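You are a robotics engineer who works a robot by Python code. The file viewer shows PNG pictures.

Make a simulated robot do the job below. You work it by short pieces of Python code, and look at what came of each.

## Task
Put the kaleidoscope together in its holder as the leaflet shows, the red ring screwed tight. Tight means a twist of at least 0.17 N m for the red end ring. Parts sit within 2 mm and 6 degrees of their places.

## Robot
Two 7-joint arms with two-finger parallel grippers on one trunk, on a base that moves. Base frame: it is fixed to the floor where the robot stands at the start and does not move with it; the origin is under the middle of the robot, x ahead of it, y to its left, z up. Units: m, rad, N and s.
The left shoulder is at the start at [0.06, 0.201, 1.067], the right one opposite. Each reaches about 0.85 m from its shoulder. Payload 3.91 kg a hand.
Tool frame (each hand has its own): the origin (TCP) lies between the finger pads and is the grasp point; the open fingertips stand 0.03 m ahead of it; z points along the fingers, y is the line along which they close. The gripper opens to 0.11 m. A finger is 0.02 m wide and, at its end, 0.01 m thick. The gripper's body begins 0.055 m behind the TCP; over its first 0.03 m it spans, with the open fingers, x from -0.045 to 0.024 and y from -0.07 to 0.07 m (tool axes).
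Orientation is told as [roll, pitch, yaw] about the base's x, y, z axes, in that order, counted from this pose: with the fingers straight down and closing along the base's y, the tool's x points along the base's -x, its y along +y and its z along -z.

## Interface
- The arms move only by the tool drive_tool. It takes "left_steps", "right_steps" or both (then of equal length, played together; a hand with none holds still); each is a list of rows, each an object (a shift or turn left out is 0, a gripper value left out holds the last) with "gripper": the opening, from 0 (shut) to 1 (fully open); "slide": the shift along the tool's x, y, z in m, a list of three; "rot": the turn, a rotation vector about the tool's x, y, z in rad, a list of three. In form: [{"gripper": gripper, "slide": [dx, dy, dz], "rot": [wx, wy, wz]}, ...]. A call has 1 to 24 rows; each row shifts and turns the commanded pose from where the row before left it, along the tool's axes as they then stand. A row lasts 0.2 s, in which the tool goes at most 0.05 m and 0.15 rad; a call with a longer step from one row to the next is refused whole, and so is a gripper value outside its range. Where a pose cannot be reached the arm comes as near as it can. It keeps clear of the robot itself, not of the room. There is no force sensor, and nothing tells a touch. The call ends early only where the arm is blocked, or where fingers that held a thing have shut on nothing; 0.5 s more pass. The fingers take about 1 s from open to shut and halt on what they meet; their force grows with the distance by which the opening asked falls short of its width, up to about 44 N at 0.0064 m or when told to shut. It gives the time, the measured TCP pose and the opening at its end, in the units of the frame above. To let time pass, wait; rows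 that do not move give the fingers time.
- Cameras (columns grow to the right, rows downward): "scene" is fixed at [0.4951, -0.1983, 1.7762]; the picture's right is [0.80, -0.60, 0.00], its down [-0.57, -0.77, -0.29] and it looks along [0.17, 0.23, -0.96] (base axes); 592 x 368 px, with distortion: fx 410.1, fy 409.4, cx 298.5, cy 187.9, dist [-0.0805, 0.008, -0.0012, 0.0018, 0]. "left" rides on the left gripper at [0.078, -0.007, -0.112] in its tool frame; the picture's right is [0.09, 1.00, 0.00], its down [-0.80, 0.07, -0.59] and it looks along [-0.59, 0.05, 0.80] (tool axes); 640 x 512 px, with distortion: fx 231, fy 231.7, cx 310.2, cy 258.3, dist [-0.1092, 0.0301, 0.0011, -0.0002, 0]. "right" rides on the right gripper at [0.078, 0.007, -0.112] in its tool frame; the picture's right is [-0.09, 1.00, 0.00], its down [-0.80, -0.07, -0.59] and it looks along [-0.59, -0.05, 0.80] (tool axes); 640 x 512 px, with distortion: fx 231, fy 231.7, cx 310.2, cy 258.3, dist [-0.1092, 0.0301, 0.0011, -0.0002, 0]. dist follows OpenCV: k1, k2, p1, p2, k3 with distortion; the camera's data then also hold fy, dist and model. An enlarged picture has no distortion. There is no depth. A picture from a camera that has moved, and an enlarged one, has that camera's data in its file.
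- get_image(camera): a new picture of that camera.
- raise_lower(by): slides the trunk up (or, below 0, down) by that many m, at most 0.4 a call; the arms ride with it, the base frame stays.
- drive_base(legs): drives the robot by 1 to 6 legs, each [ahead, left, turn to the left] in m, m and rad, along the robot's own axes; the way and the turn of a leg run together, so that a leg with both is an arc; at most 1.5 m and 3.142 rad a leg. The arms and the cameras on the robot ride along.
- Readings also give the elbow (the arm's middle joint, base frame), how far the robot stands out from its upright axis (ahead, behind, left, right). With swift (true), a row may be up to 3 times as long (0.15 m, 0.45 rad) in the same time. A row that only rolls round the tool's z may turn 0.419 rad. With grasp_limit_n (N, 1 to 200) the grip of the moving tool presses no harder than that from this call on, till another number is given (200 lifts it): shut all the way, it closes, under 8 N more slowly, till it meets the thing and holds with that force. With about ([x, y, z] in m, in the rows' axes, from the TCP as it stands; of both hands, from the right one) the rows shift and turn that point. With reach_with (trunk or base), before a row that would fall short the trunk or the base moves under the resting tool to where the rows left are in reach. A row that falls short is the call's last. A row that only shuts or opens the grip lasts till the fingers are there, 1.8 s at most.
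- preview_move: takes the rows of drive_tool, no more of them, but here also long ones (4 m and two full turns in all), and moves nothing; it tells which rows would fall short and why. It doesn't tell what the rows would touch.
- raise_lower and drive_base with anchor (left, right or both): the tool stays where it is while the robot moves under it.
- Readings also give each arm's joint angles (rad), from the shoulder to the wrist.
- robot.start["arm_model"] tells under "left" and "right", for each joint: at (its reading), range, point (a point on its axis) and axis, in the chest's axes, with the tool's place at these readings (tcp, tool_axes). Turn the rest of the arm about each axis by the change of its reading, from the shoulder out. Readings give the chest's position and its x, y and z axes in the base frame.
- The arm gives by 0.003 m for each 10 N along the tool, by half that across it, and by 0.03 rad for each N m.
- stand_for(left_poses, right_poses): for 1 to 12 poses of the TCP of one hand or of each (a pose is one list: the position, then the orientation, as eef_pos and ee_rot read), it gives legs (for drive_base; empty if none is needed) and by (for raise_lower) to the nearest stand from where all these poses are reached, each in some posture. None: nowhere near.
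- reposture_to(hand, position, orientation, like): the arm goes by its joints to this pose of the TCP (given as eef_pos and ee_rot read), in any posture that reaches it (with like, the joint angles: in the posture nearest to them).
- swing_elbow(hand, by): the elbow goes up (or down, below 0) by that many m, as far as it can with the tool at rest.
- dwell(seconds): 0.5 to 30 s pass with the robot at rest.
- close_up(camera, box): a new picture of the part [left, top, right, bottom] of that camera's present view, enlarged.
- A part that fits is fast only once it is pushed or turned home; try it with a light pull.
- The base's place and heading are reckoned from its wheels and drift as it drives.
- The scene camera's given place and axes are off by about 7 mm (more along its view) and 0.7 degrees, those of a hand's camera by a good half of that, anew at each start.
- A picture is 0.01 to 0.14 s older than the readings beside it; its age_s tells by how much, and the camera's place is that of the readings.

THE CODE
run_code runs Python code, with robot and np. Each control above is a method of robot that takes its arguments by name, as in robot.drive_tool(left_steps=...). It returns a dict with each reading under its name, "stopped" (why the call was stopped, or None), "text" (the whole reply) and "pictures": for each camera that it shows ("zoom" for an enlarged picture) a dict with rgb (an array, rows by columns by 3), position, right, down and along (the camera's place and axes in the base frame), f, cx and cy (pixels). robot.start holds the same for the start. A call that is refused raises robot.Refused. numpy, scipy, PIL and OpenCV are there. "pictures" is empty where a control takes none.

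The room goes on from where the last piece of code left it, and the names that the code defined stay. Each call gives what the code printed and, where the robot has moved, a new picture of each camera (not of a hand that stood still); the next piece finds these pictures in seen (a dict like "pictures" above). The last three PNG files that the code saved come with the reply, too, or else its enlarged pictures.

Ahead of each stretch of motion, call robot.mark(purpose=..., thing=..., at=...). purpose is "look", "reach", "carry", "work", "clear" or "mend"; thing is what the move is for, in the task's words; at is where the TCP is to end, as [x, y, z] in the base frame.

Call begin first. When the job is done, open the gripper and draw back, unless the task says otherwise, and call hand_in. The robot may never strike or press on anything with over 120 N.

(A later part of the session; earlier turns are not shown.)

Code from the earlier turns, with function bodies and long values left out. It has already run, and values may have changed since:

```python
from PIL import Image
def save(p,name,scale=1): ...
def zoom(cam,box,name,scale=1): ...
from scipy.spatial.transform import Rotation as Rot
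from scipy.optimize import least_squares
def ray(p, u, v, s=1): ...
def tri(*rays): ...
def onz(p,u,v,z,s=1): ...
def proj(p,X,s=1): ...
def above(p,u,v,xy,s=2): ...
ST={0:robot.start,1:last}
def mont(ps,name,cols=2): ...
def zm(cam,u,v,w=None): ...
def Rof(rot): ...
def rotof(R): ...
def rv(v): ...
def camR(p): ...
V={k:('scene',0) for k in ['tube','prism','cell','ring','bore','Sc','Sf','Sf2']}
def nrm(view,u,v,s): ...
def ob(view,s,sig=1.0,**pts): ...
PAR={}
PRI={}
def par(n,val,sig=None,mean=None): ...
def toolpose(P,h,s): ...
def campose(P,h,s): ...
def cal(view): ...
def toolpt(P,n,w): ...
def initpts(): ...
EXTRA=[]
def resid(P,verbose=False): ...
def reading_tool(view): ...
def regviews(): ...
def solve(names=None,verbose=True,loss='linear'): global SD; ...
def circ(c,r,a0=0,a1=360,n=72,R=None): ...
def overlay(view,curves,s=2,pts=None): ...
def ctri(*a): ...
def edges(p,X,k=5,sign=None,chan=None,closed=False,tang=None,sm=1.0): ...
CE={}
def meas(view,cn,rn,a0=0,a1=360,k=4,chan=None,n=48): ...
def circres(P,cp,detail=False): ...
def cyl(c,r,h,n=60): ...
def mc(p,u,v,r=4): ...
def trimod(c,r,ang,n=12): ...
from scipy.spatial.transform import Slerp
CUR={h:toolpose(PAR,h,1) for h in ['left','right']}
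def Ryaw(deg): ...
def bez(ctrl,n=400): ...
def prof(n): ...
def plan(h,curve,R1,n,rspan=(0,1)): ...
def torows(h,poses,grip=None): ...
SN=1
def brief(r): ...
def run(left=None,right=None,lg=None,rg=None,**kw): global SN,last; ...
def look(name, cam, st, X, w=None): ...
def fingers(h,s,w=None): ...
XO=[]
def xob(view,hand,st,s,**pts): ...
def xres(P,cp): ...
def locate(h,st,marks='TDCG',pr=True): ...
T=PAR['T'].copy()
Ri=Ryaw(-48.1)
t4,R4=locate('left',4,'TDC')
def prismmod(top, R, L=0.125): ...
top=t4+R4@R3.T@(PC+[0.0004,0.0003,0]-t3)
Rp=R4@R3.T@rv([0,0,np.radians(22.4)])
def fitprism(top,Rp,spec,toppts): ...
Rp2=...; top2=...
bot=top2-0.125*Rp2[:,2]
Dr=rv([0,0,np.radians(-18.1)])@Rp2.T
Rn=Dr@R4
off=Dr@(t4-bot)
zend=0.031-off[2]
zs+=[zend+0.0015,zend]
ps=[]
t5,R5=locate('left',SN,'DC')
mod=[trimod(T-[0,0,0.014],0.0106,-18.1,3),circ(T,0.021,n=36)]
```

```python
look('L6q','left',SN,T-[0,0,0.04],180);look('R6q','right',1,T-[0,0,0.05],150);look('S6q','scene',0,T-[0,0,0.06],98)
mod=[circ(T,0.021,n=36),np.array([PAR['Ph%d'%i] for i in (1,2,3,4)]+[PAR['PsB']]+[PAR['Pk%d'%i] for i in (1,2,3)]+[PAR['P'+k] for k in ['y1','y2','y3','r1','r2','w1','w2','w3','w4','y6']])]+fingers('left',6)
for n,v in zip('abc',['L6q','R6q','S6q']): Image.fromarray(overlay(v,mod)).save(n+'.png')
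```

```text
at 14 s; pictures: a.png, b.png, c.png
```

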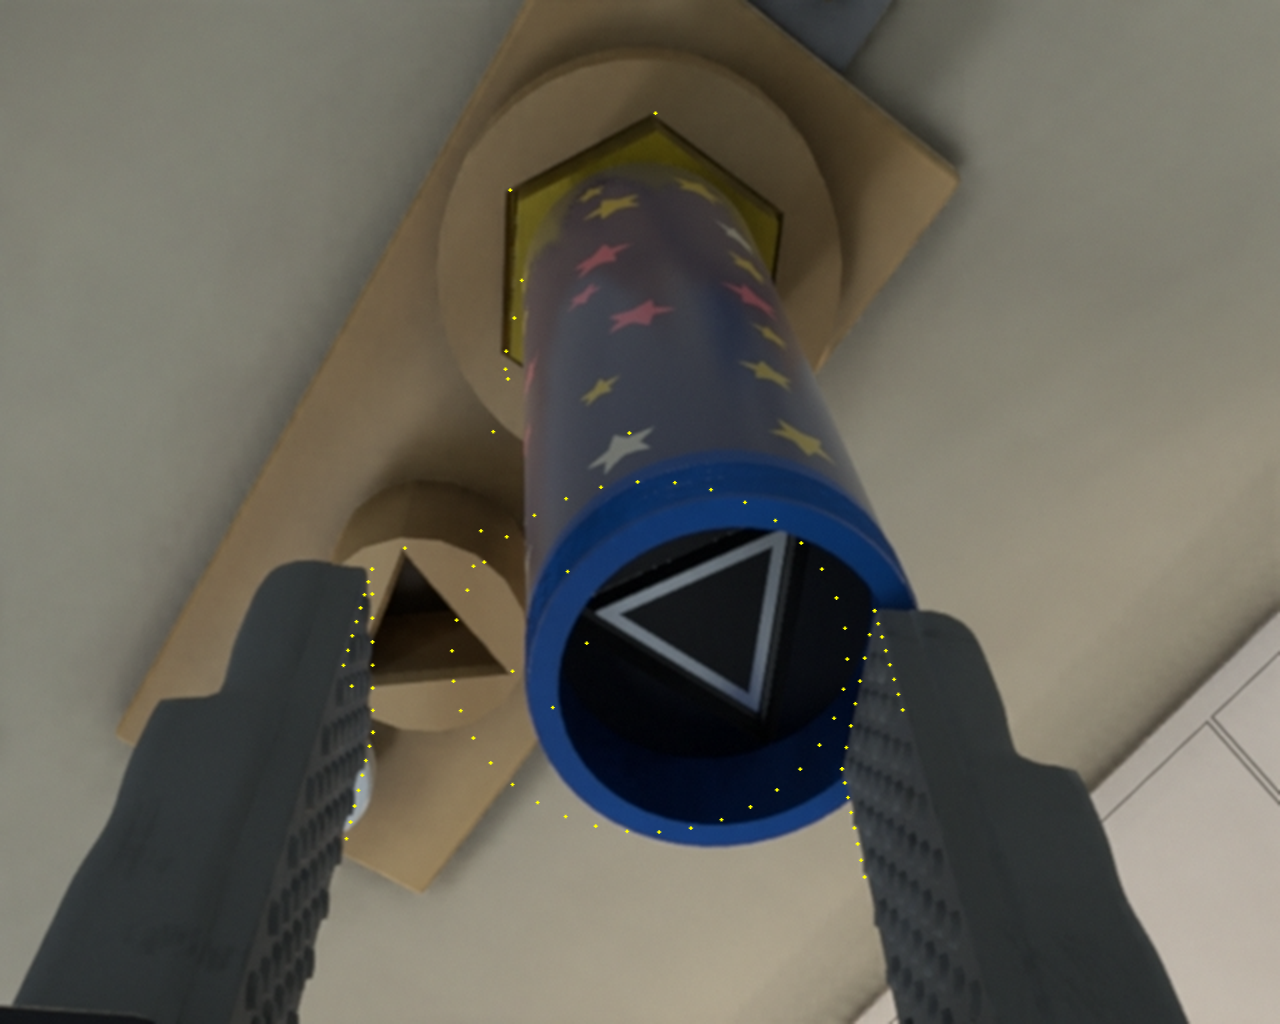

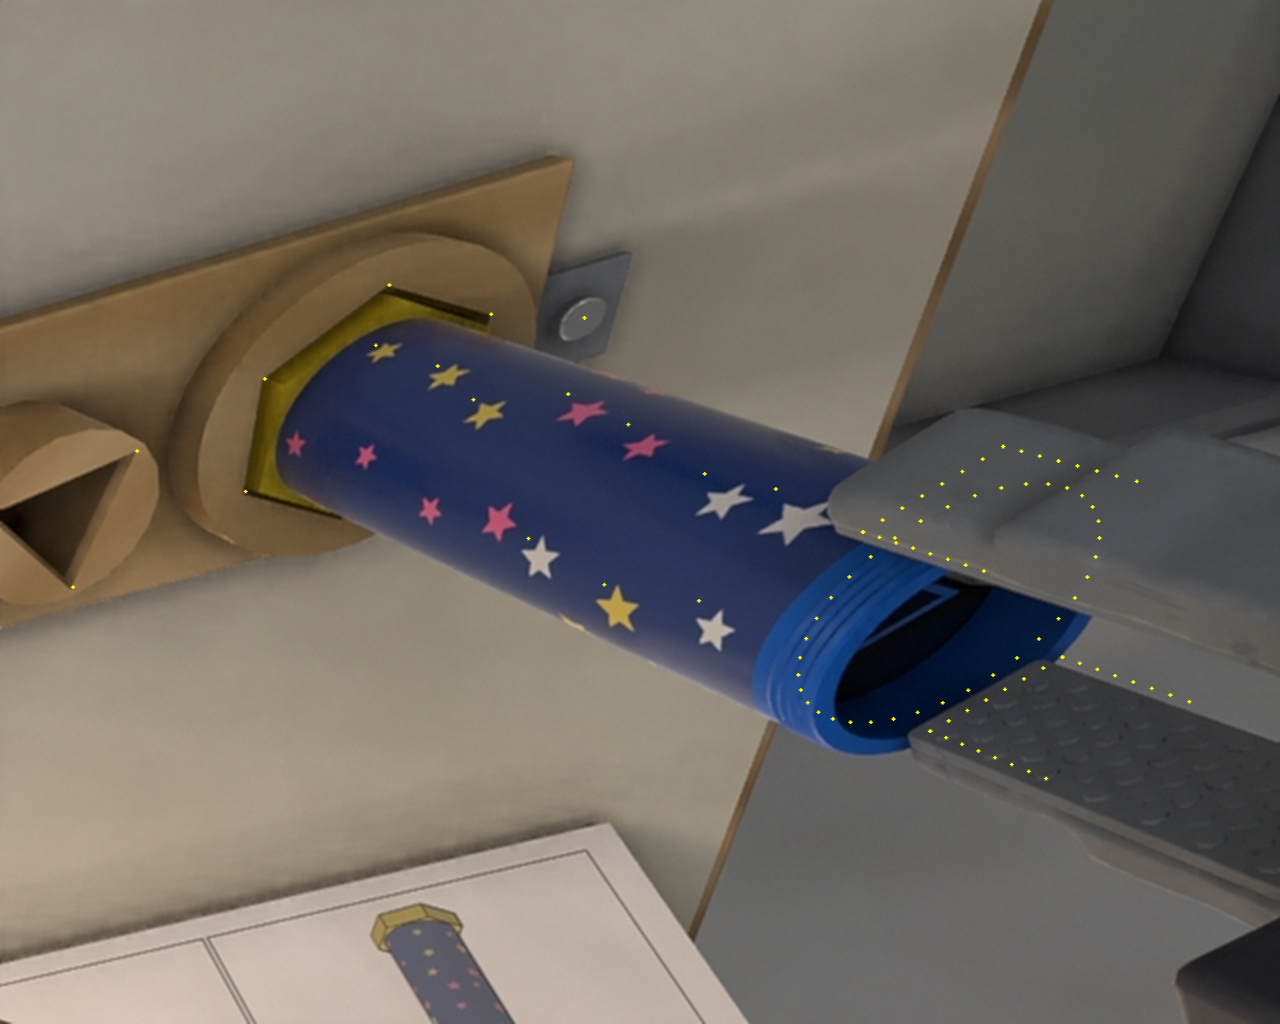

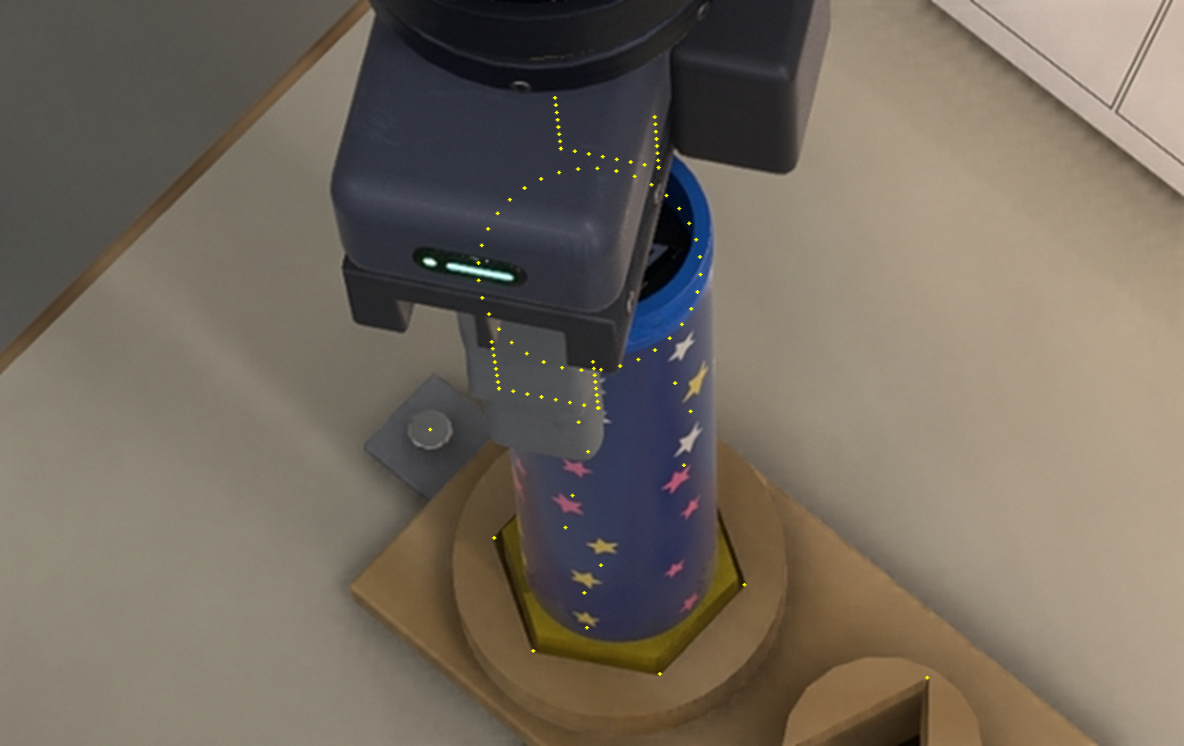

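```python
ob('L6q',2,h1=(655,114),h2=(508,190),h3=(501,353),k2=(404,549),k3=(510,674))
ob('L6p',2,k2=(225,331),k3=(413,548))
solve(['n_left_6'],False);t6,R6=toolpose(PAR,'left',6);print(t6,rotof(R6),CUR['left'][0])
def fitbody(c0,R0_,circs,pts=(),ks=(8,4,3),sig=(1,1,1,1,1,1),x0=None,pr=True):
    # circs: (view, dz, r, a0, a1, chan); pts: (view, local xyz, u, v) at 2x
    x=np.zeros(6) if x0 is None else np.array(x0,float)
    for k in ks:
        c=c0+x[:3];R=rv(x[3:])@R0_;data=[]
        if k:
          for v,dz,r,a0,a1,ch in circs:
            p=cal(v);q=circ([0,0,dz],r,a0,a1,max(8,int((a1-a0)/6)));tg=np.cross([0,0,1],q)/r
            uv,keep=edges(p,c+q@R.T,k,chan=ch,tang=tg@R.T)
            if len(keep): data.append((p,q[keep],tg[keep],uv,(v,dz,r,a0,a1)))
        pp=[(cal(v),np.array(q),u,w) for v,q,u,w in pts]
        def f(x,det=False):
            c=c0+x[:3];R=rv(x[3:])@R0_;out=[x/np.array(sig)]
            for p,q,tg,uv,nm in data:
                a=proj(p,c+q@R.T);d=proj(p,c+(q+tg*1e-4)@R.T)-a;d/=np.linalg.norm(d,axis=1)[:,None];e=(uv-a)[:,1]*d[:,0]-(uv-a)[:,0]*d[:,1];out.append(e)
                if det: print('  ',nm,len(e),'med %.2f mad %.2f'%(np.median(e),np.median(np.abs(e-np.median(e)))))
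            for p,q,u,w in pp:
                out.append((proj(p,c+R@q,2)[0]-[u,w])/2)
                if det: print('  pt',out[-1])
            return np.concatenate(out)
        x=least_squares(f,x,loss='soft_l1' if k else 'linear',f_scale=0.4,x_scale=1e-3).x
    if pr: f(x,True)
    return c0+x[:3],rv(x[3:])@R0_,x
st=lambda n:PAR['P'+n]-T
pts=[('R6q',st(n),u,v) for n,(u,v) in dict(y1=(384,351),y2=(448,376),y3=(486,413),r1=(583,412),w1=(725,501),w3=(540,557),y6=(618,608),w4=(715,630)).items()]+[('L6q',st('w5'),622,449),('L6q',st('y7'),600,389),('L6q',st('r3'),602,258)]
c,R,x=fitbody(T,np.eye(3),[('L6p',0,0.0179,80,370,None),('R6p',0,0.0179,-140,10,None)],pts,ks=(0,6,3));print(x,np.degrees(x[3:]))
for f in fingers('left',6): print('finger above rim',((f-c)@R)[:,2].min())
for dz in (-0.013,-0.014,-0.015,-0.016):
    print(dz,proj(cal('L6p'),c+trimod([0,0,dz],0.0106,-18.1,1)@R.T,2).ravel(),proj(cal('R6p'),c+trimod([0,0,dz],0.0106,-18.1,1)@R.T,2)[1])
```

```text
[0.7003 0.1558 0.9716] [-0.0018 -0.0042 -0.8532] [0.7001 0.1556 0.9702]
   ('L6p', 0, 0.0179, 80, 370) 48 med 0.27 mad 0.12
   ('R6p', 0, 0.0179, -140, 10) 25 med 0.45 mad 0.56
  pt [-0.2389  0.3056]
  pt [-0.0395  0.0259]
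  pt [-0.2184 -0.0969]
  pt [-0.2577 -0.3111]
  pt [-0.3661 -0.2465]
  pt [0.0971 0.0378]
  pt [-0.4922 -0.3799]
  pt [ 0.3147 -0.5865]
  pt [0.6499 0.4207]
  pt [0.1562 1.2725]
  pt [0.1656 1.2708]
[ 0.0066  0.0054  0.0009 -0.0398  0.0401 -0.023 ] [-2.28    2.2964 -1.3197]
finger above rim 0.002183746632794496
finger above rim -0.0005927563791406535
-0.013 [824.1753 597.3582 867.2145 344.7894 602.8453 459.3325] [742.3996 507.7798]
-0.014 [822.424  589.8795 865.1525 338.0035 602.0256 452.1802] [734.5377 504.8306]
-0.015 [820.6879 582.4657 863.1096 331.2802 601.2132 445.0923] [726.716  501.8966]
-0.016 [818.9667 575.1158 861.0854 324.6185 600.4081 438.068 ] [718.9343 498.9775]
at 14 s; pictures: none, as the robot has not moved
```

```python
ftip=t6+R6@[0,0.025,0.03]
look('R6r','right',1,ftip-[0.005,0.01,0],70)
mod=fingers('left',6)+[circ(c,0.021,n=48,R=R)]
Image.fromarray(overlay('R6r',mod)).save('a.png')
Image.fromarray(overlay('L6p',mod)).save('b.png')
regviews()
Image.fromarray(overlay('L5D',[circ(T,0.021),circ(T,0.0179),circ(PAR['D'],0.0139,n=24)])).save('c.png')
```

```text
at 14 s; pictures: a.png, b.png, c.png
```

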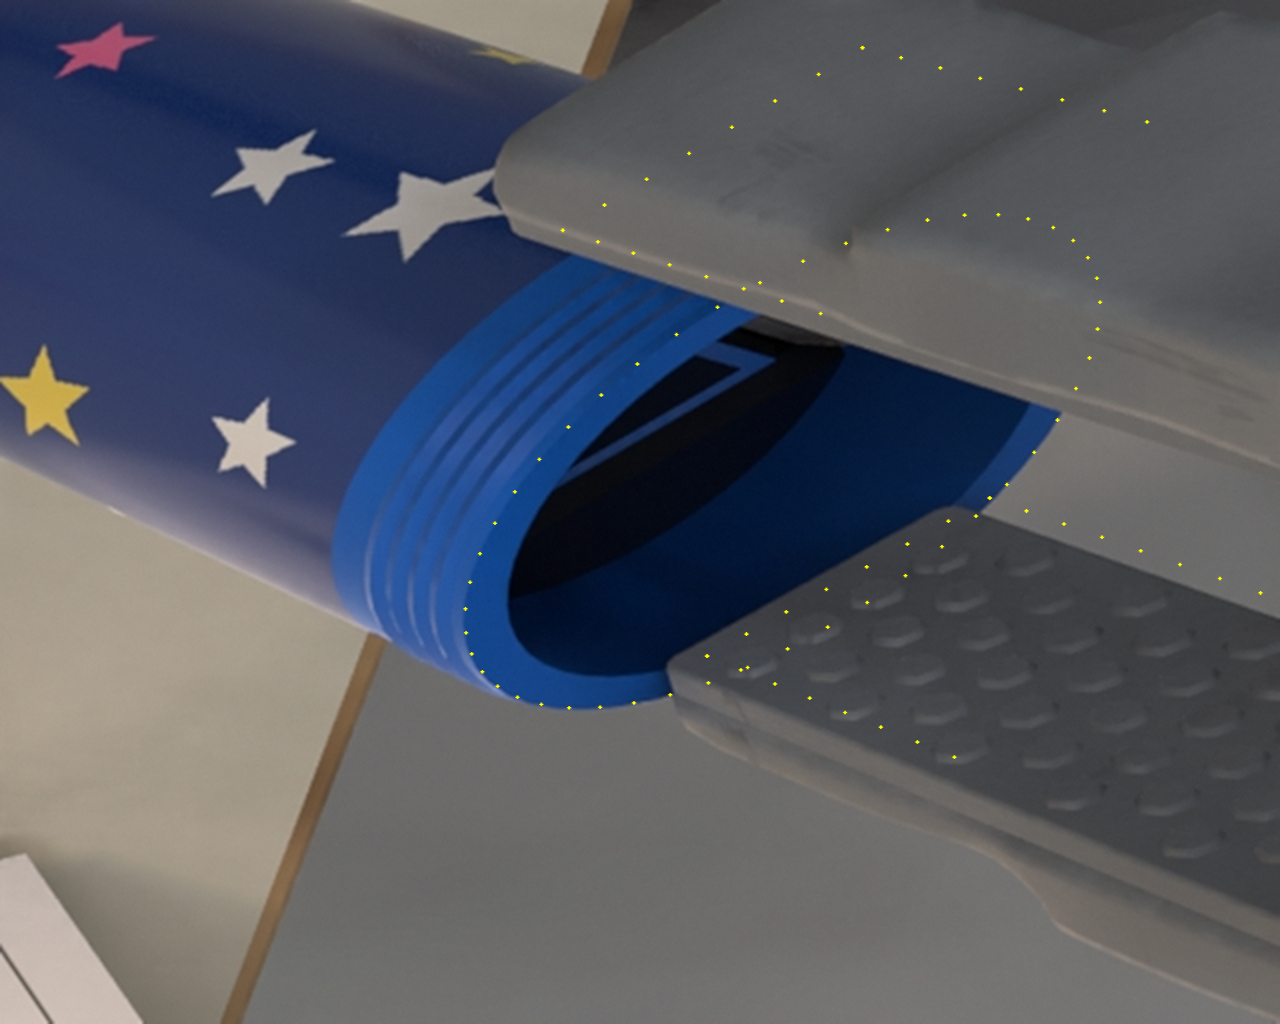

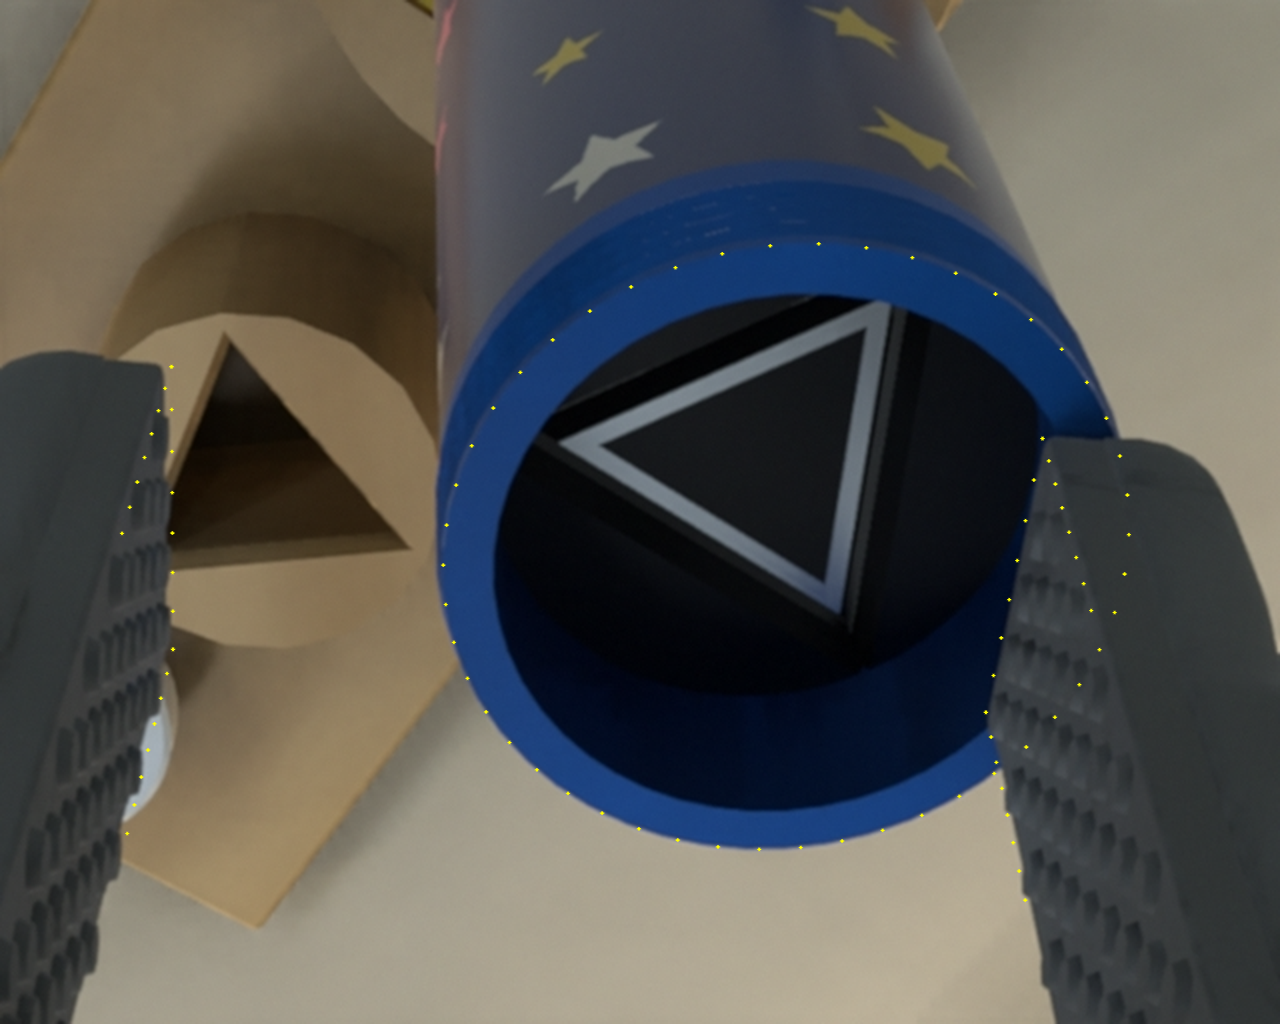

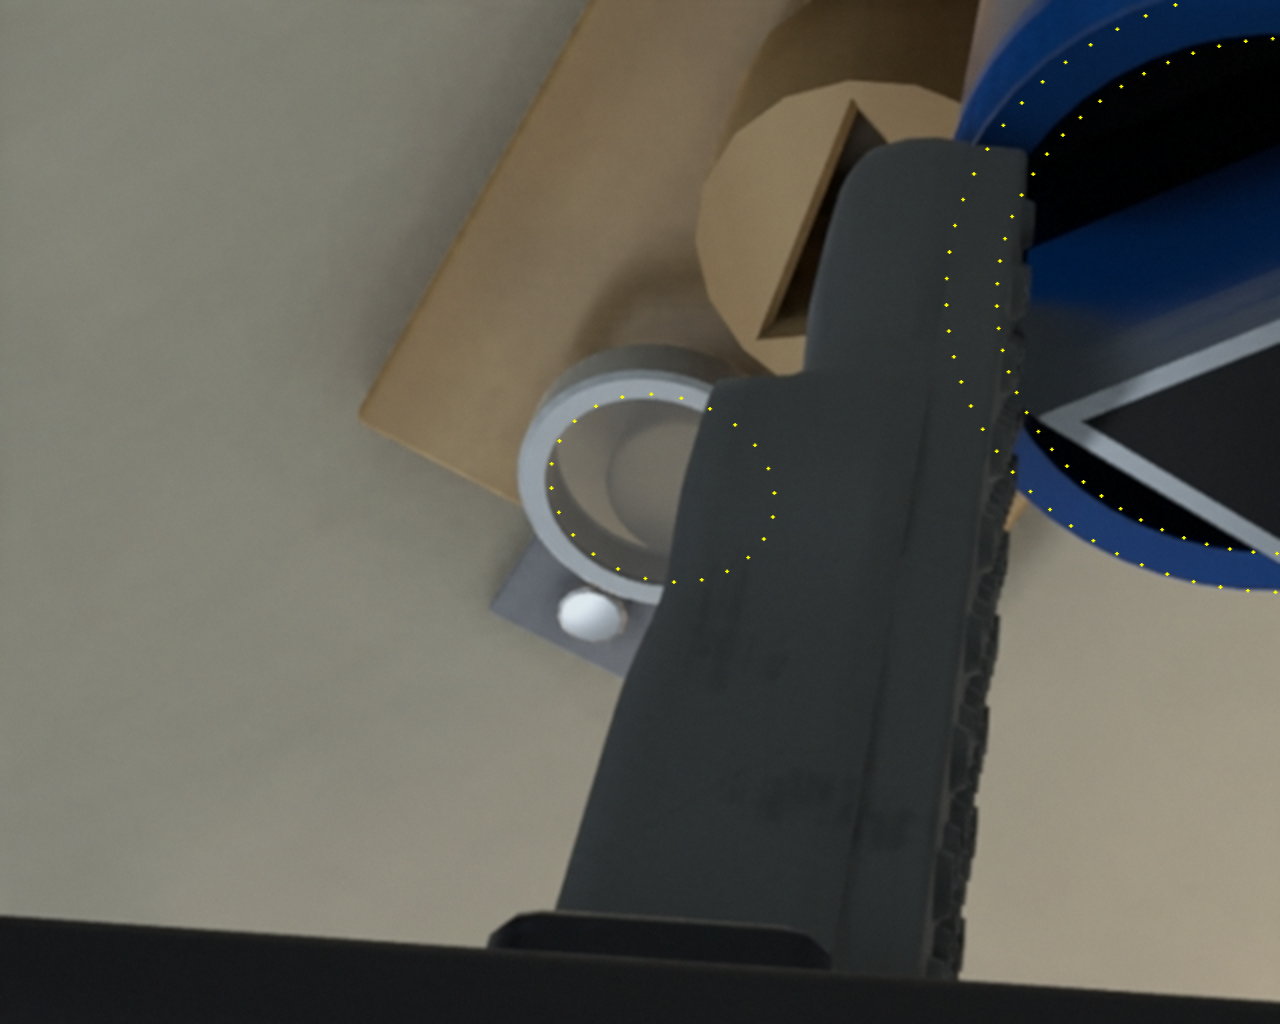

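```python
for n,a,b in [('a',(1049,437),(952,504)),('b',(990,724),(667,662))]:
    X,e=ctri(('L6p',*a),('R6r',*b));print(n,R6.T@(X-t6),e)
def xres(P,cp):
    out=[]
    for view,h,st,n,x,y,sg in XO:
        t,R=cp(V[view]);tt,Rt=toolpose(P,h,st);c=(tt+Rt@toolpt(P,n,ST[st][h+'_gripper_width'])-t)@R;out+=[(c[0]/c[2]-x)/sg,(c[1]/c[2]-y)/sg]
    return np.array(out)
EXTRA[:]=[circres,xres]
xob('R6r','left',6,2,Tfa=(952,504),Tfb=(667,662))
xob('R3f','left',3,2,Ts2_=(860,591),Ts1_=(1048,600))
ob('L6p',2,2.0,Tfa=(1049,437),Tfa_=(162,365));ob('L2p',2,2.0,Tfa=(928,414),Tfa_=(307,361))
PRI['fing']=(np.array([0.01,-0.01,0.03,0.0005]),np.array([.002,.002,.0004,.002]))
solve();print(xres(PAR,lambda k:campose(PAR,*k)))
for n in ['T','Ti','To','D','Di','C','G','Pm1','c_left','c_right','fing','scr']+[k for k in PAR if k[:2]=='n_']: print(n,PAR[n],SD[n])
t6,R6=toolpose(PAR,'left',6);print(t6,t6[2]-PAR['T'][2])
```

```text
a [0.0086 0.0263 0.032 ] [4.715347875644348e-05, 4.715347875661242e-05]
b [-0.0111  0.026   0.0316] [0.00028634512557148227, 0.000286345125571216]
Sc m3 [ 0.7644 -3.0392]
chi2 317.02149682073104 2001
[-0.5851 -0.6977  0.626  -0.6805 -0.3765 -0.1542  0.4613  0.42    0.0349 -1.0836  0.2625 -1.1073]
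T [0.7025 0.1571 0.9412] [0.0004 0.0004 0.0007]
Ti [0.0179] [0.]
To [0.021] [0.]
D [0.7242 0.0338 0.8055] [0.0005 0.0004 0.0008]
Di [0.0139] [0.]
C [ 0.7049 -0.1532  0.7952] [0.0005 0.0005 0.0008]
G [ 0.8313 -0.1306  0.8034] [0.0006 0.0005 0.0009]
Pm1 [ 0.6443 -0.1619  0.7792] [0.0006 0.0006 0.0009]
c_left [ 0.0006  0.0011 -0.0044 -0.0058 -0.0049 -0.0023] [0.0001 0.0003 0.0006 0.0012 0.0009 0.0007]
c_right [ 0.0007 -0.0019  0.0028 -0.0015 -0.0032 -0.0082] [0.0001 0.0004 0.0006 0.0014 0.001  0.0007]
fing [ 0.0096 -0.0097  0.03    0.0008] [0.0002 0.0002 0.0004 0.0002]
scr [ 0.0232  0.0253  0.0461 -0.0638] [0.0003 0.0001 0.0001 0.0006]
n_left_0 [-0.0002 -0.0002  0.0001 -0.0005 -0.0002  0.    ] [0.0007 0.0007 0.0006 0.0013 0.0013 0.0013]
n_right_0 [ 0.0001  0.0002 -0.0002  0.0004 -0.0001 -0.0001] [0.0007 0.0007 0.0006 0.0011 0.0013 0.0012]
n_left_1 [-0.0003  0.0002  0.0004 -0.     -0.0012  0.0011] [0.0004 0.0004 0.0004 0.0008 0.0008 0.0007]
n_right_1 [-0.0002  0.0004 -0.0005  0.0008  0.0002 -0.0002] [0.0005 0.0006 0.0004 0.0009 0.0011 0.0011]
n_left_2 [ 0.0001 -0.0001  0.0012 -0.0002 -0.0005 -0.0011] [0.0004 0.0003 0.0004 0.0007 0.0008 0.0007]
n_left_3 [ 0.0008  0.0001 -0.0002 -0.0007  0.     -0.0002] [0.0004 0.0003 0.0004 0.0007 0.0008 0.0007]
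n_left_4 [ 0.0001 -0.0001  0.      0.0015  0.0008  0.0006] [0.0004 0.0004 0.0005 0.001  0.0009 0.0008]
n_left_5 [ 0.  0. -0. -0.  0. -0.] [0.0008 0.0008 0.0008 0.0015 0.0015 0.0015]
n_left_6 [-0.0002 -0.0005 -0.0006 -0.0001 -0.0001  0.0002] [0.0004 0.0004 0.0005 0.0014 0.0013 0.0014]
[0.7    0.1551 0.9716] 0.030382687821686627
at 14 s; pictures: none, as the robot has not moved
```

```python
T=PAR['T'].copy();D=PAR['D'].copy()
for s in (2,3,4,6): print(s,toolpose(PAR,'left',s)[0],rotof(toolpose(PAR,'left',s)[1]))
CUR['left']=(t6,R6)
H=D+[0,0,0.03+0.006]
a=t6+[0,0,0.008];b=np.array([H[0],H[1],0.90])
curve=np.vstack([bez([t6,a]),bez([a,a+[0,0,0.04],[H[0],H[1],1.04],b])[1:],bez([b,H])[1:]])
ps=plan('left',curve,Ri,14)
for p,_ in ps: print(p,Ri.T@(T-p))
robot.mark(purpose='reach',thing='clear disc',at=[float(x) for x in D+[0,0,0.0265]])
r=run(left=ps,lg=0.44)
```

```text
2 [0.7175 0.0807 0.9582] [ 0.0002  0.0019 -0.1266]
3 [0.7182 0.0808 0.9288] [-0.0037 -0.0012 -0.136 ]
4 [0.7006 0.1541 1.098 ] [ 0.0029 -0.0014 -0.8443]
6 [0.7    0.1551 0.9716] [-0.002  -0.0045 -0.8532]
[0.7    0.1551 0.9761] [-0.0002  0.0032  0.0349]
[0.7004 0.1534 0.9878] [0.0014 0.0041 0.0466]
[0.703  0.1402 1.0016] [0.0129 0.0109 0.0604]
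[0.7079 0.1158 1.009 ] [0.0344 0.0237 0.0678]
[0.7129 0.0903 1.0061] [0.0567 0.0369 0.0649]
[0.7174 0.0677 0.9939] [0.0765 0.0486 0.0527]
[0.7208 0.0509 0.9742] [0.0913 0.0574 0.033 ]
[0.7229 0.0404 0.9503] [0.1004 0.0628 0.0091]
[0.7239 0.0352 0.9246] [ 0.105   0.0655 -0.0166]
[0.7242 0.0338 0.8984] [ 0.1063  0.0662 -0.0428]
[0.7242 0.0338 0.8729] [ 0.1063  0.0662 -0.0683]
[0.7242 0.0338 0.8549] [ 0.1063  0.0662 -0.0863]
[0.7242 0.0338 0.8445] [ 0.1063  0.0662 -0.0968]
[0.7242 0.0338 0.8415] [ 0.1063  0.0662 -0.0998]
station 7
stopped: None t 17.6
left [0.7235, 0.0337, 0.8409] [-0.002, 0.0, -0.844] 0.0477 [-0.33, 0.967, 0.017, 1.637, -0.529, 0.73, -0.068]
right [0.6466, -0.2006, 1.1255] [0.0, 0.001, -0.005] 0.1102 [-0.094, 0.154, 0.201, 1.707, -0.37, 1.403, 0.38]
chest [0.2507, -0.0002, 1.0666]
at 18 s; pictures: scene, left
```

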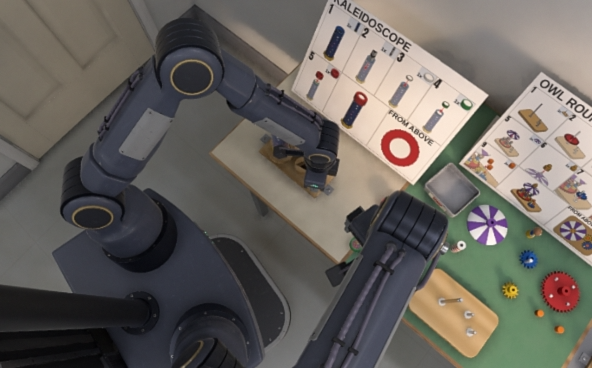

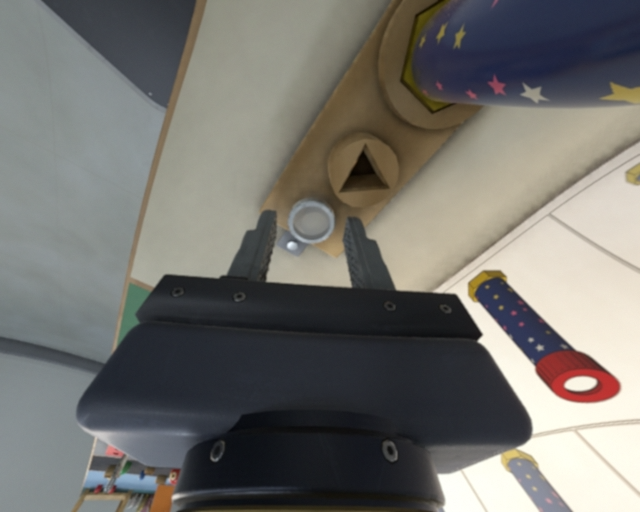

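```python
t7,R7=locate('left',7,'D')
look('L7k','left',7,PAR['Pk2']);look('L7m','left',7,PAR['Pm1']);look('L7h','left',7,PAR['Ph3']);look('R7t','right',1,T-[0,0,0.05],150);look('R7d','right',1,D+[0,0,0.02])
stars=np.array([PAR['Ph%d'%i] for i in (1,2,3,4)]+[PAR['PsB'],PAR['PsA'],PAR['Pm1'],PAR['Pm2']]+[PAR['Pk%d'%i] for i in (1,2,3)]+[PAR['P'+k] for k in ['y1','y2','y3','r1','r2','w1','w2','w3','w4','y6']])
mod=[circ(T,0.021,n=36),stars,circ(D,0.0139,n=24),circ(D-[0,0,0.006],0.0174,n=36)]+fingers('left',7)
Image.fromarray(overlay('L7D',mod)).save('a.png');Image.fromarray(overlay('R7d',mod)).save('b.png')
mont([overlay(v,mod,1) for v in ['L7k','L7m','L7h','R7t']],'c.png')
```

```text
D 48 med|e| 0.08;
 left 7 true [0.7235 0.0339 0.8392] [-0.0011  0.0001 -0.8445] aim [0.7242 0.0338 0.8415] [ 0.      0.     -0.8395] err mm [-0.6813  0.0415 -2.2228]
at 18 s; pictures: a.png, b.png, c.png
```

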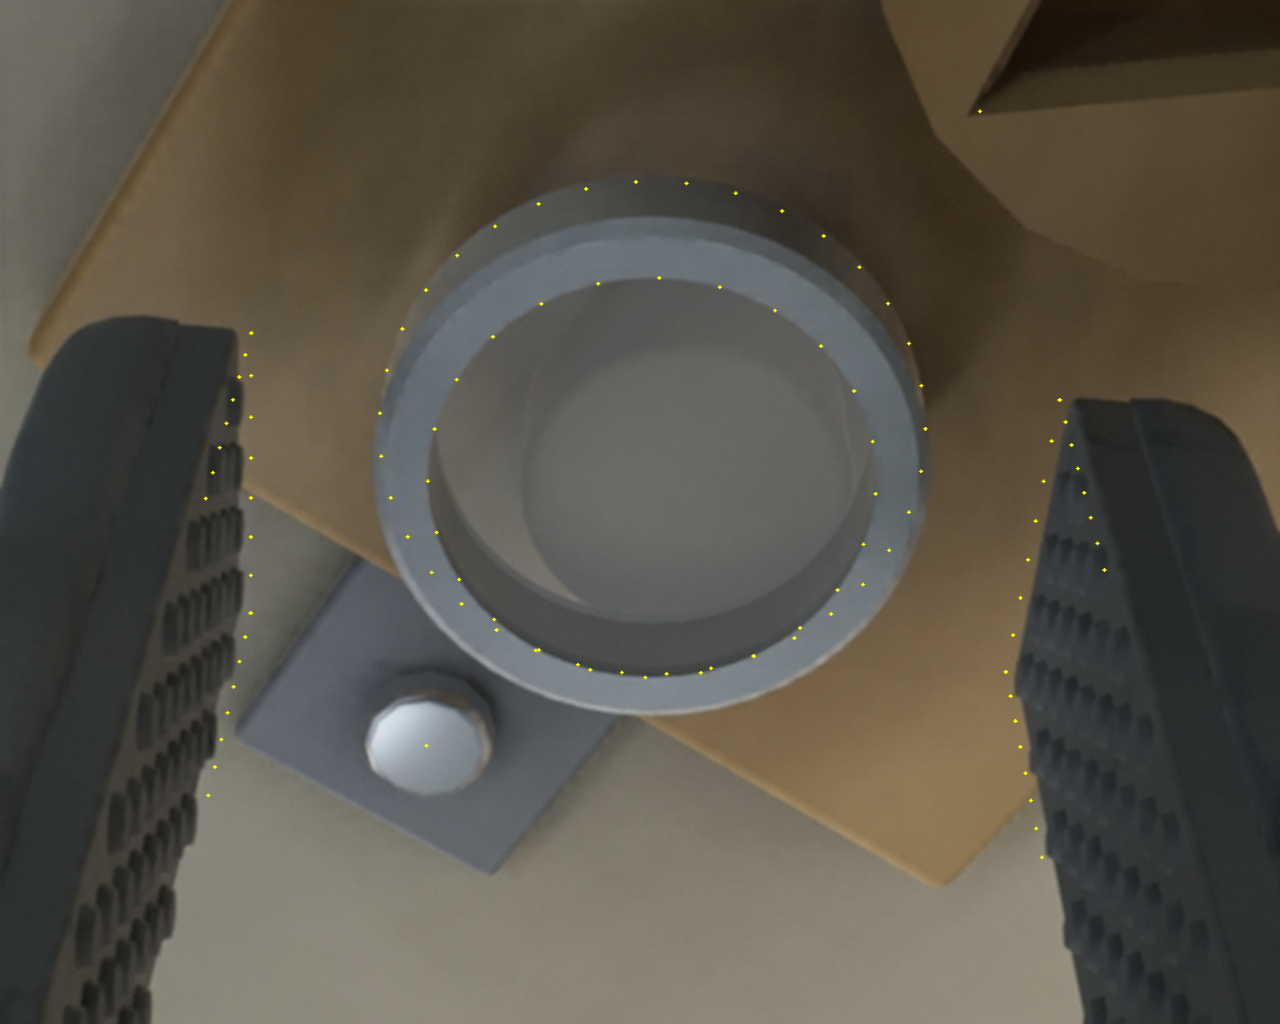

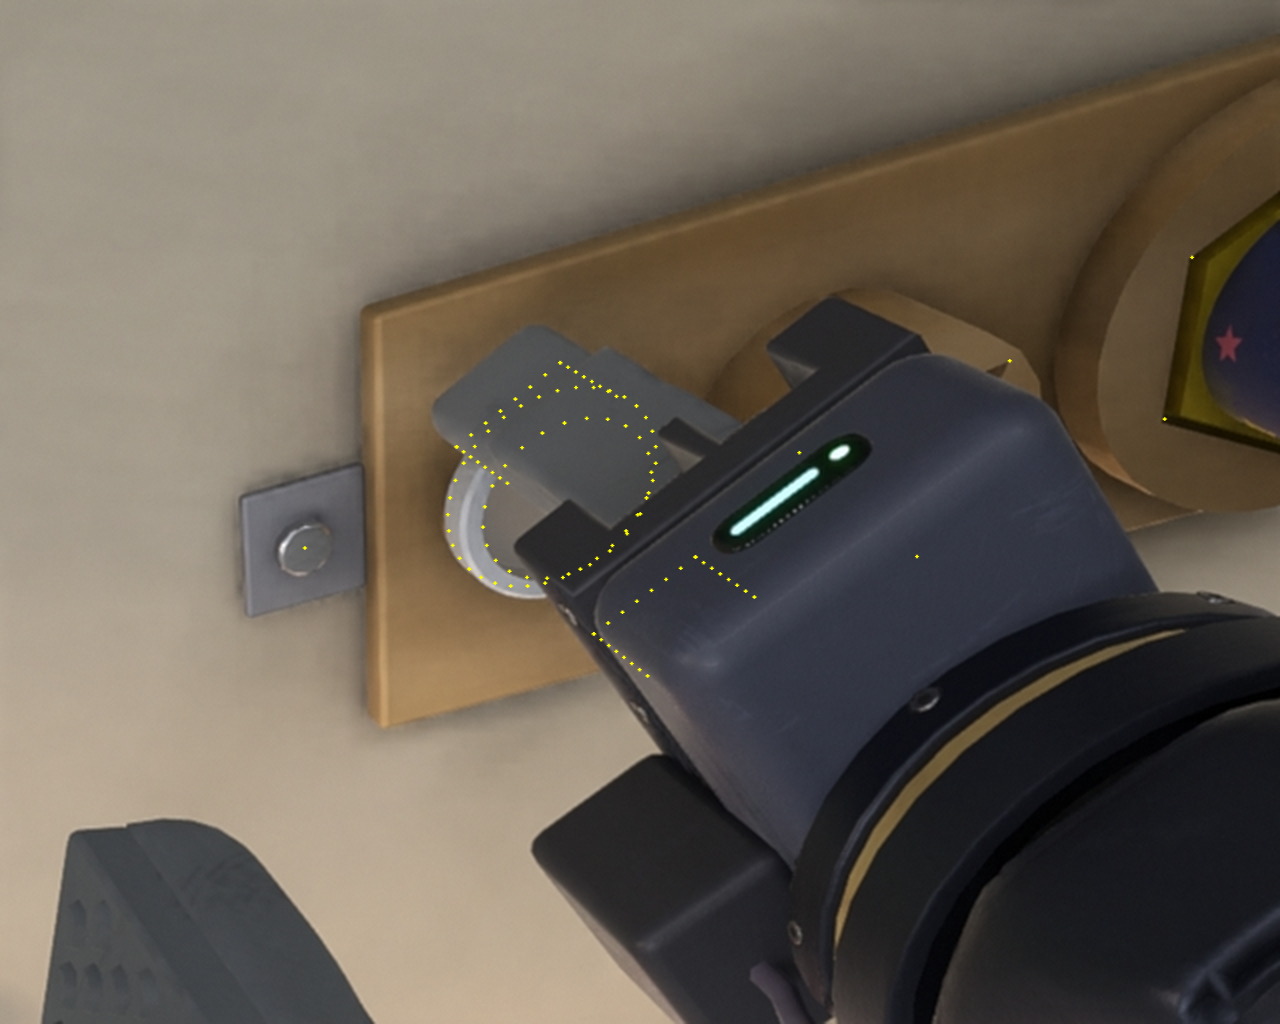

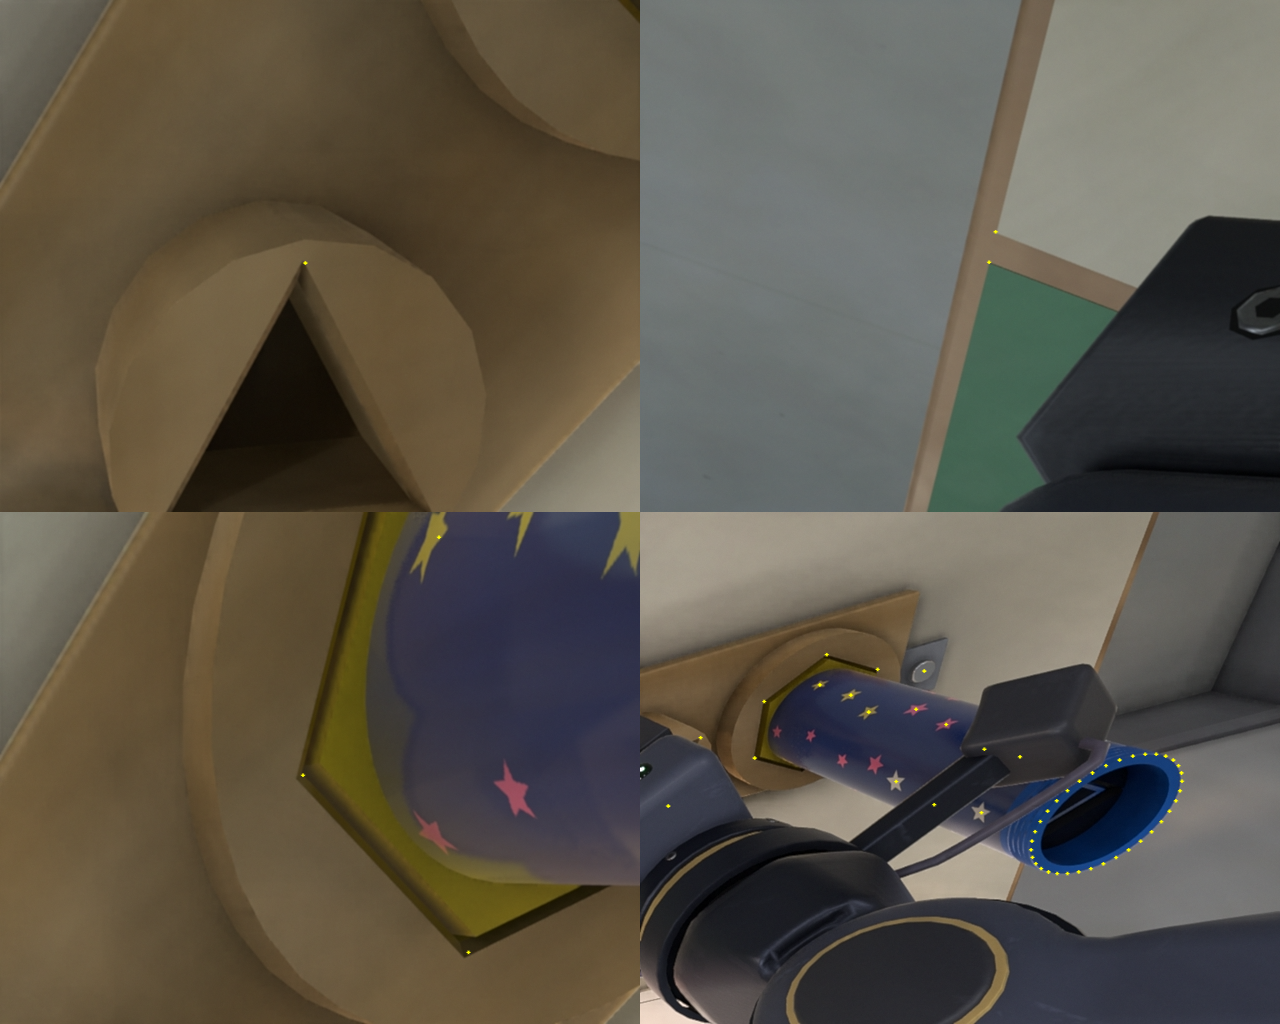

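```python
ob('L7k',1,2.0,k2=(305,259));ob('L7m',1,m1=(356.5,232.5),m2=(349.5,263));ob('L7h',1,2.0,h3=(298,264),h4=(465,444));ob('L7D',2,2.0,sA=(426,745),k1=(968,117))
meas('L7D','D','Di',k=3,n=96)
solve()
for n in ['T','Ti','To','D','Di','c_left','fing']: print(n,PAR[n]*1000,SD[n]*1000)
T=PAR['T'].copy();D=PAR['D'].copy();t7,R7=toolpose(PAR,'left',7);print(t7,rotof(R7),'disc in tool',R7.T@(D-t7))
p=cal('L7D')
def radial(p,c,dz,r,a0,a1,k=4,R=np.eye(3),chan=None):
    q=circ([0,0,dz],r,a0,a1,20);uv,keep=edges(p,c+q@R.T,k,tang=np.cross([0,0,1],q)@R.T/r,chan=chan);out=[]
    for u,v in uv:
        o,d=ray(p,u,v);o=R.T@(o-c);d=R.T@d;X=o+d*(dz-o[2])/d[2];out.append(np.hypot(X[0],X[1]))
    return np.round(np.median(out)*1000,2),np.round(np.std(out)*1000,2)
print('sides',radial(p,D,-0.001,0.0175,25,45),radial(p,D,-0.001,0.0175,220,240))
print('top flat',radial(p,D,0,0.0165,100,160),'chamfer',radial(p,D,-0.001,0.0175,100,160),'bottom',radial(p,D,-0.006,0.0175,110,150),radial(p,D,-0.007,0.0175,110,150))
print('inner bottom',[radial(p,D,z,0.0139,-70,-25,6) for z in (-0.006,-0.007,-0.008)])
```

```text
Sc m3 [ 0.7899 -3.0532]
chi2 331.3648788174668 2117
T [702.4931 157.1071 941.3087] [0.3885 0.3627 0.6362]
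Ti [17.8774] [0.0338]
To [20.9478] [0.0404]
D [724.157   33.8482 805.6006] [0.4279 0.3529 0.7407]
Di [13.8977] [0.0278]
c_left [ 0.6059  1.0615 -4.3106 -5.6408 -4.9818 -2.2144] [0.102  0.3411 0.5867 1.0491 0.8666 0.6748]
fing [ 9.5903 -9.6657 30.0133  0.783 ] [0.2029 0.2031 0.3949 0.152 ]
[0.7234 0.034  0.8396] [-0.0009  0.0007 -0.8452] disc in tool [-0.0006  0.0005  0.034 ]
sides (np.float64(17.38), np.float64(0.02)) (np.float64(17.36), np.float64(0.03))
top flat (np.float64(16.53), np.float64(0.05)) chamfer (np.float64(17.29), np.float64(0.01)) bottom (np.float64(17.81), np.float64(0.04)) (np.float64(17.43), np.float64(0.04))
inner bottom [(np.float64(13.41), np.float64(0.02)), (np.float64(13.99), np.float64(0.22)), (np.float64(14.58), np.float64(0.24))]
at 18 s; pictures: none, as the robot has not moved
```

```python
CUR['left']=(t7,R7)
G=D+[0,0,0.0261]
ps=plan('left',bez([t7,G]),R7,2)
r=run(left=ps,lg=0.37)
def quick(h,st,c,rad,name,ks=(14,6,3),arcs=((0,360),),chan=None):
    # circle with a vertical axis, in the tool frame
    look(name,h,st,c)
    cc,R,x=fitbody(c,np.eye(3),[(name,0,rad,a0,a1,chan) for a0,a1 in arcs],ks=ks,sig=(1,1,1,1e-6,1e-6,1e-6))
    t,Rt=toolpose(PAR,h,st);return Rt.T@(cc-t)
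print(quick('left',SN,D,PAR['Di'][0],'L8D')*1000)
```

```text
station 8
stopped: None t 18.6
left [0.7229, 0.0327, 0.8333] [-0.002, 0.003, -0.845] 0.0417 [-0.33, 0.986, 0.014, 1.63, -0.531, 0.721, -0.066]
right [0.6467, -0.2007, 1.1255] [0.0, 0.001, -0.005] 0.1102 [-0.094, 0.154, 0.201, 1.707, -0.37, 1.403, 0.38]
chest [0.2507, -0.0003, 1.0666]
   ('L8D', 0, np.float64(0.013897665061149811), 0, 360) 60 med -0.01 mad 0.09
[ 0.3106  0.9582 26.7715]
at 19 s; pictures: scene, left, 130_zoom.png
```

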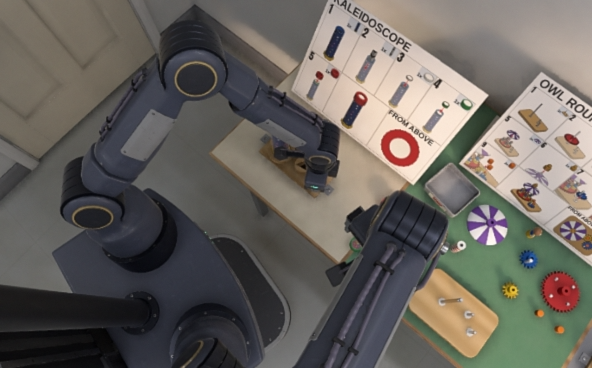

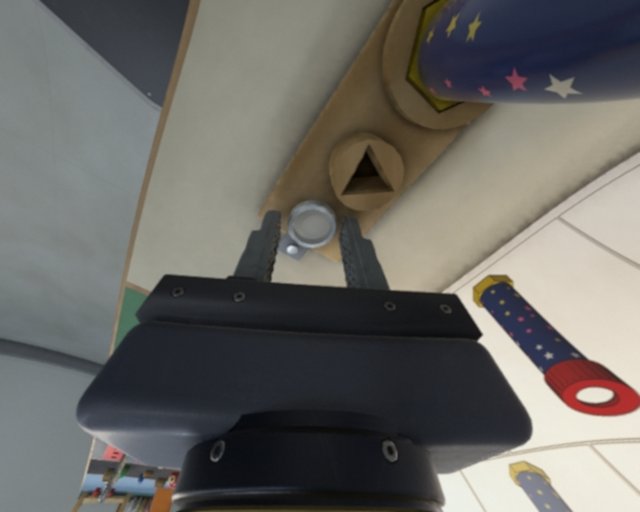

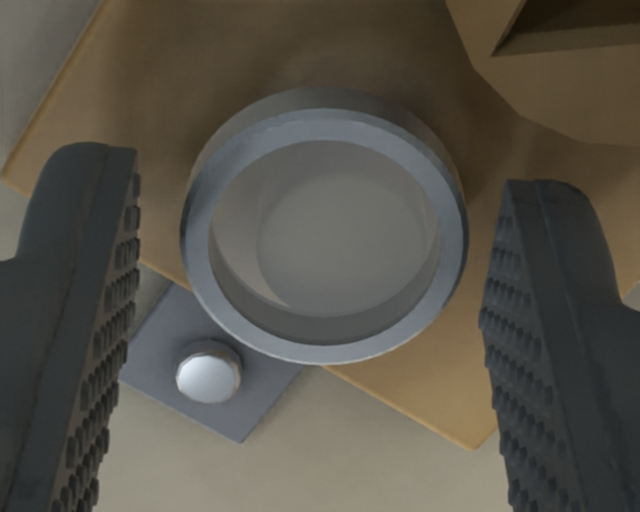

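```python
def rel(h,d,rot=(0,0,0)):
    t,R=CUR[h];return (t+R@np.array(d),R@rv(rot))
p1=rel('left',[0.0002,0.0009,0.0005])
r=run(left=[p1,p1,p1],lg=[0.37,0.37,0],grasp_limit_n=10)
print(quick('left',SN,D,PAR['Di'][0],'L9D')*1000)
```

```text
station 9
stopped: None t 20.1
left [0.724, 0.0338, 0.8326] [-0.001, -0.002, -0.845] 0.0334 [-0.325, 0.984, 0.014, 1.634, -0.532, 0.714, -0.07]
right [0.6465, -0.2007, 1.1255] [0.0, 0.001, -0.005] 0.1102 [-0.094, 0.154, 0.201, 1.707, -0.37, 1.403, 0.38]
chest [0.2505, -0.0003, 1.0667]
   ('L9D', 0, np.float64(0.013897665061149811), 0, 360) 59 med 0.05 mad 0.31
[-0.1473 -0.1314 26.2071]
at 20 s; pictures: scene, left, 134_zoom.png
```

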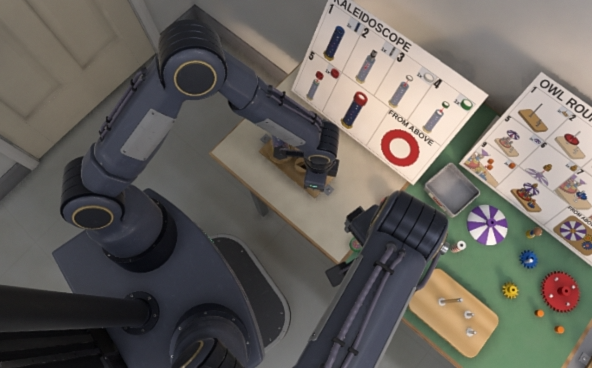

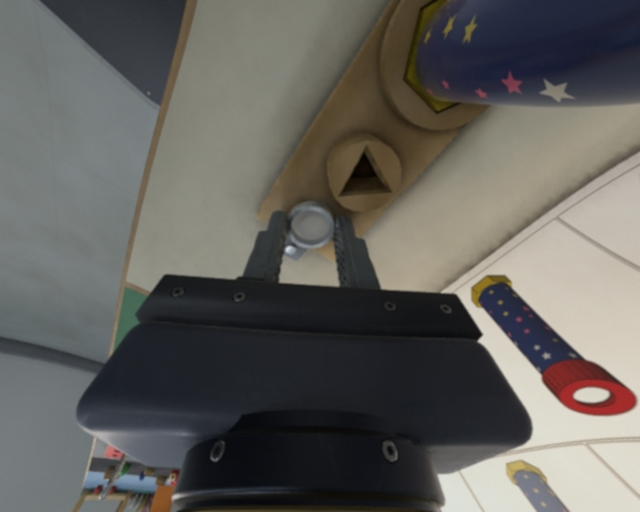

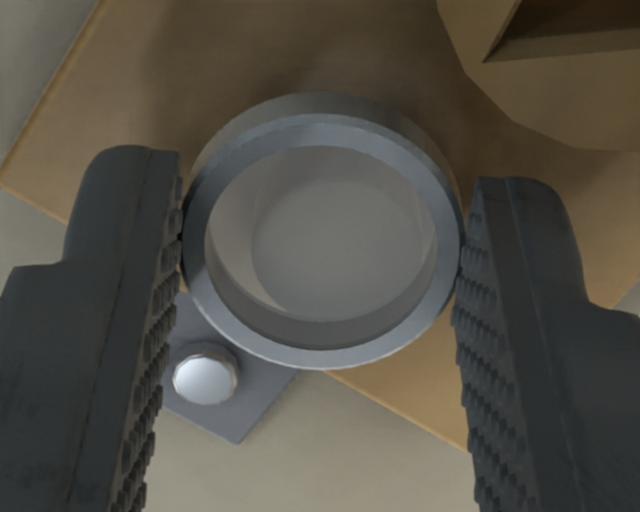

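```python
t9,R9=locate('left',9,'D')
H=T+[0,0,0.039]
CUR['left']=(t9,R9)
a=t9+[0,0,0.08]
curve=np.vstack([bez([t9,a]),bez([a,[a[0],a[1],1.04],[H[0],H[1],1.035],H])[1:]])
ps=plan('left',curve,Ri,14)
for p,_ in ps: print(p,Ri.T@(T-p))
robot.mark(purpose='carry',thing='clear disc',at=[float(x) for x in T+[0,0,0.0315]])
r=run(left=ps)
look('L10t','left',SN,T);look('R10t','right',1,T+[0,0,0.0],90)
t,R=toolpose(PAR,'left',SN);dc=t+R@[-.00015,-.00013,0.0262]
mod=[circ(T,0.021,n=36),stars,circ(dc,0.0139,n=24)]
Image.fromarray(overlay('L10t',mod)).save('a.png');Image.fromarray(overlay('R10t',mod)).save('b.png')
```

```text
D 48 med|e| 0.32;
 left 9 true [0.7241 0.0342 0.8319] [-0.002  -0.0019 -0.8447] aim [0.7247 0.0346 0.8312] [-0.0009  0.0007 -0.8452] err mm [-0.5666 -0.4389  0.6972]
[0.7241 0.0342 0.8366] [ 0.106   0.066  -0.1047]
[0.7241 0.0342 0.8493] [ 0.106  0.066 -0.092]
[0.7241 0.0342 0.8699] [ 0.106   0.066  -0.0714]
[0.7241 0.0342 0.8976] [ 0.106   0.066  -0.0437]
[0.724  0.0346 0.9253] [ 0.1056  0.0658 -0.0161]
[0.7233 0.0391 0.9525] [0.1017 0.0634 0.0112]
[0.7214 0.0494 0.9781] [0.0928 0.0578 0.0368]
[0.7184 0.0667 0.9993] [0.0779 0.0485 0.058 ]
[0.7143 0.0902 1.013 ] [0.0576 0.0359 0.0717]
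[0.7095 0.1171 1.0166] [0.0345 0.0215 0.0753]
[0.7052 0.142  1.0082] [0.013  0.0081 0.0669]
[0.703  0.1542 0.9941] [0.0025 0.0016 0.0528]
[0.7025 0.157  0.9835] [0.0001 0.0001 0.0422]
[0.7025 0.1571 0.9803] [0.    0.    0.039]
station 10
stopped: None t 23.5
left [0.7018, 0.1559, 0.9806] [-0.003, 0.006, -0.839] 0.033 [-0.164, 0.497, 0.049, 1.768, -0.438, 1.004, -0.363]
right [0.6466, -0.2002, 1.1256] [0.0, 0.001, -0.005] 0.1102 [-0.094, 0.154, 0.201, 1.705, -0.37, 1.403, 0.38]
chest [0.2504, 0.0002, 1.0666]
at 24 s; pictures: scene, left, a.png, b.png
```

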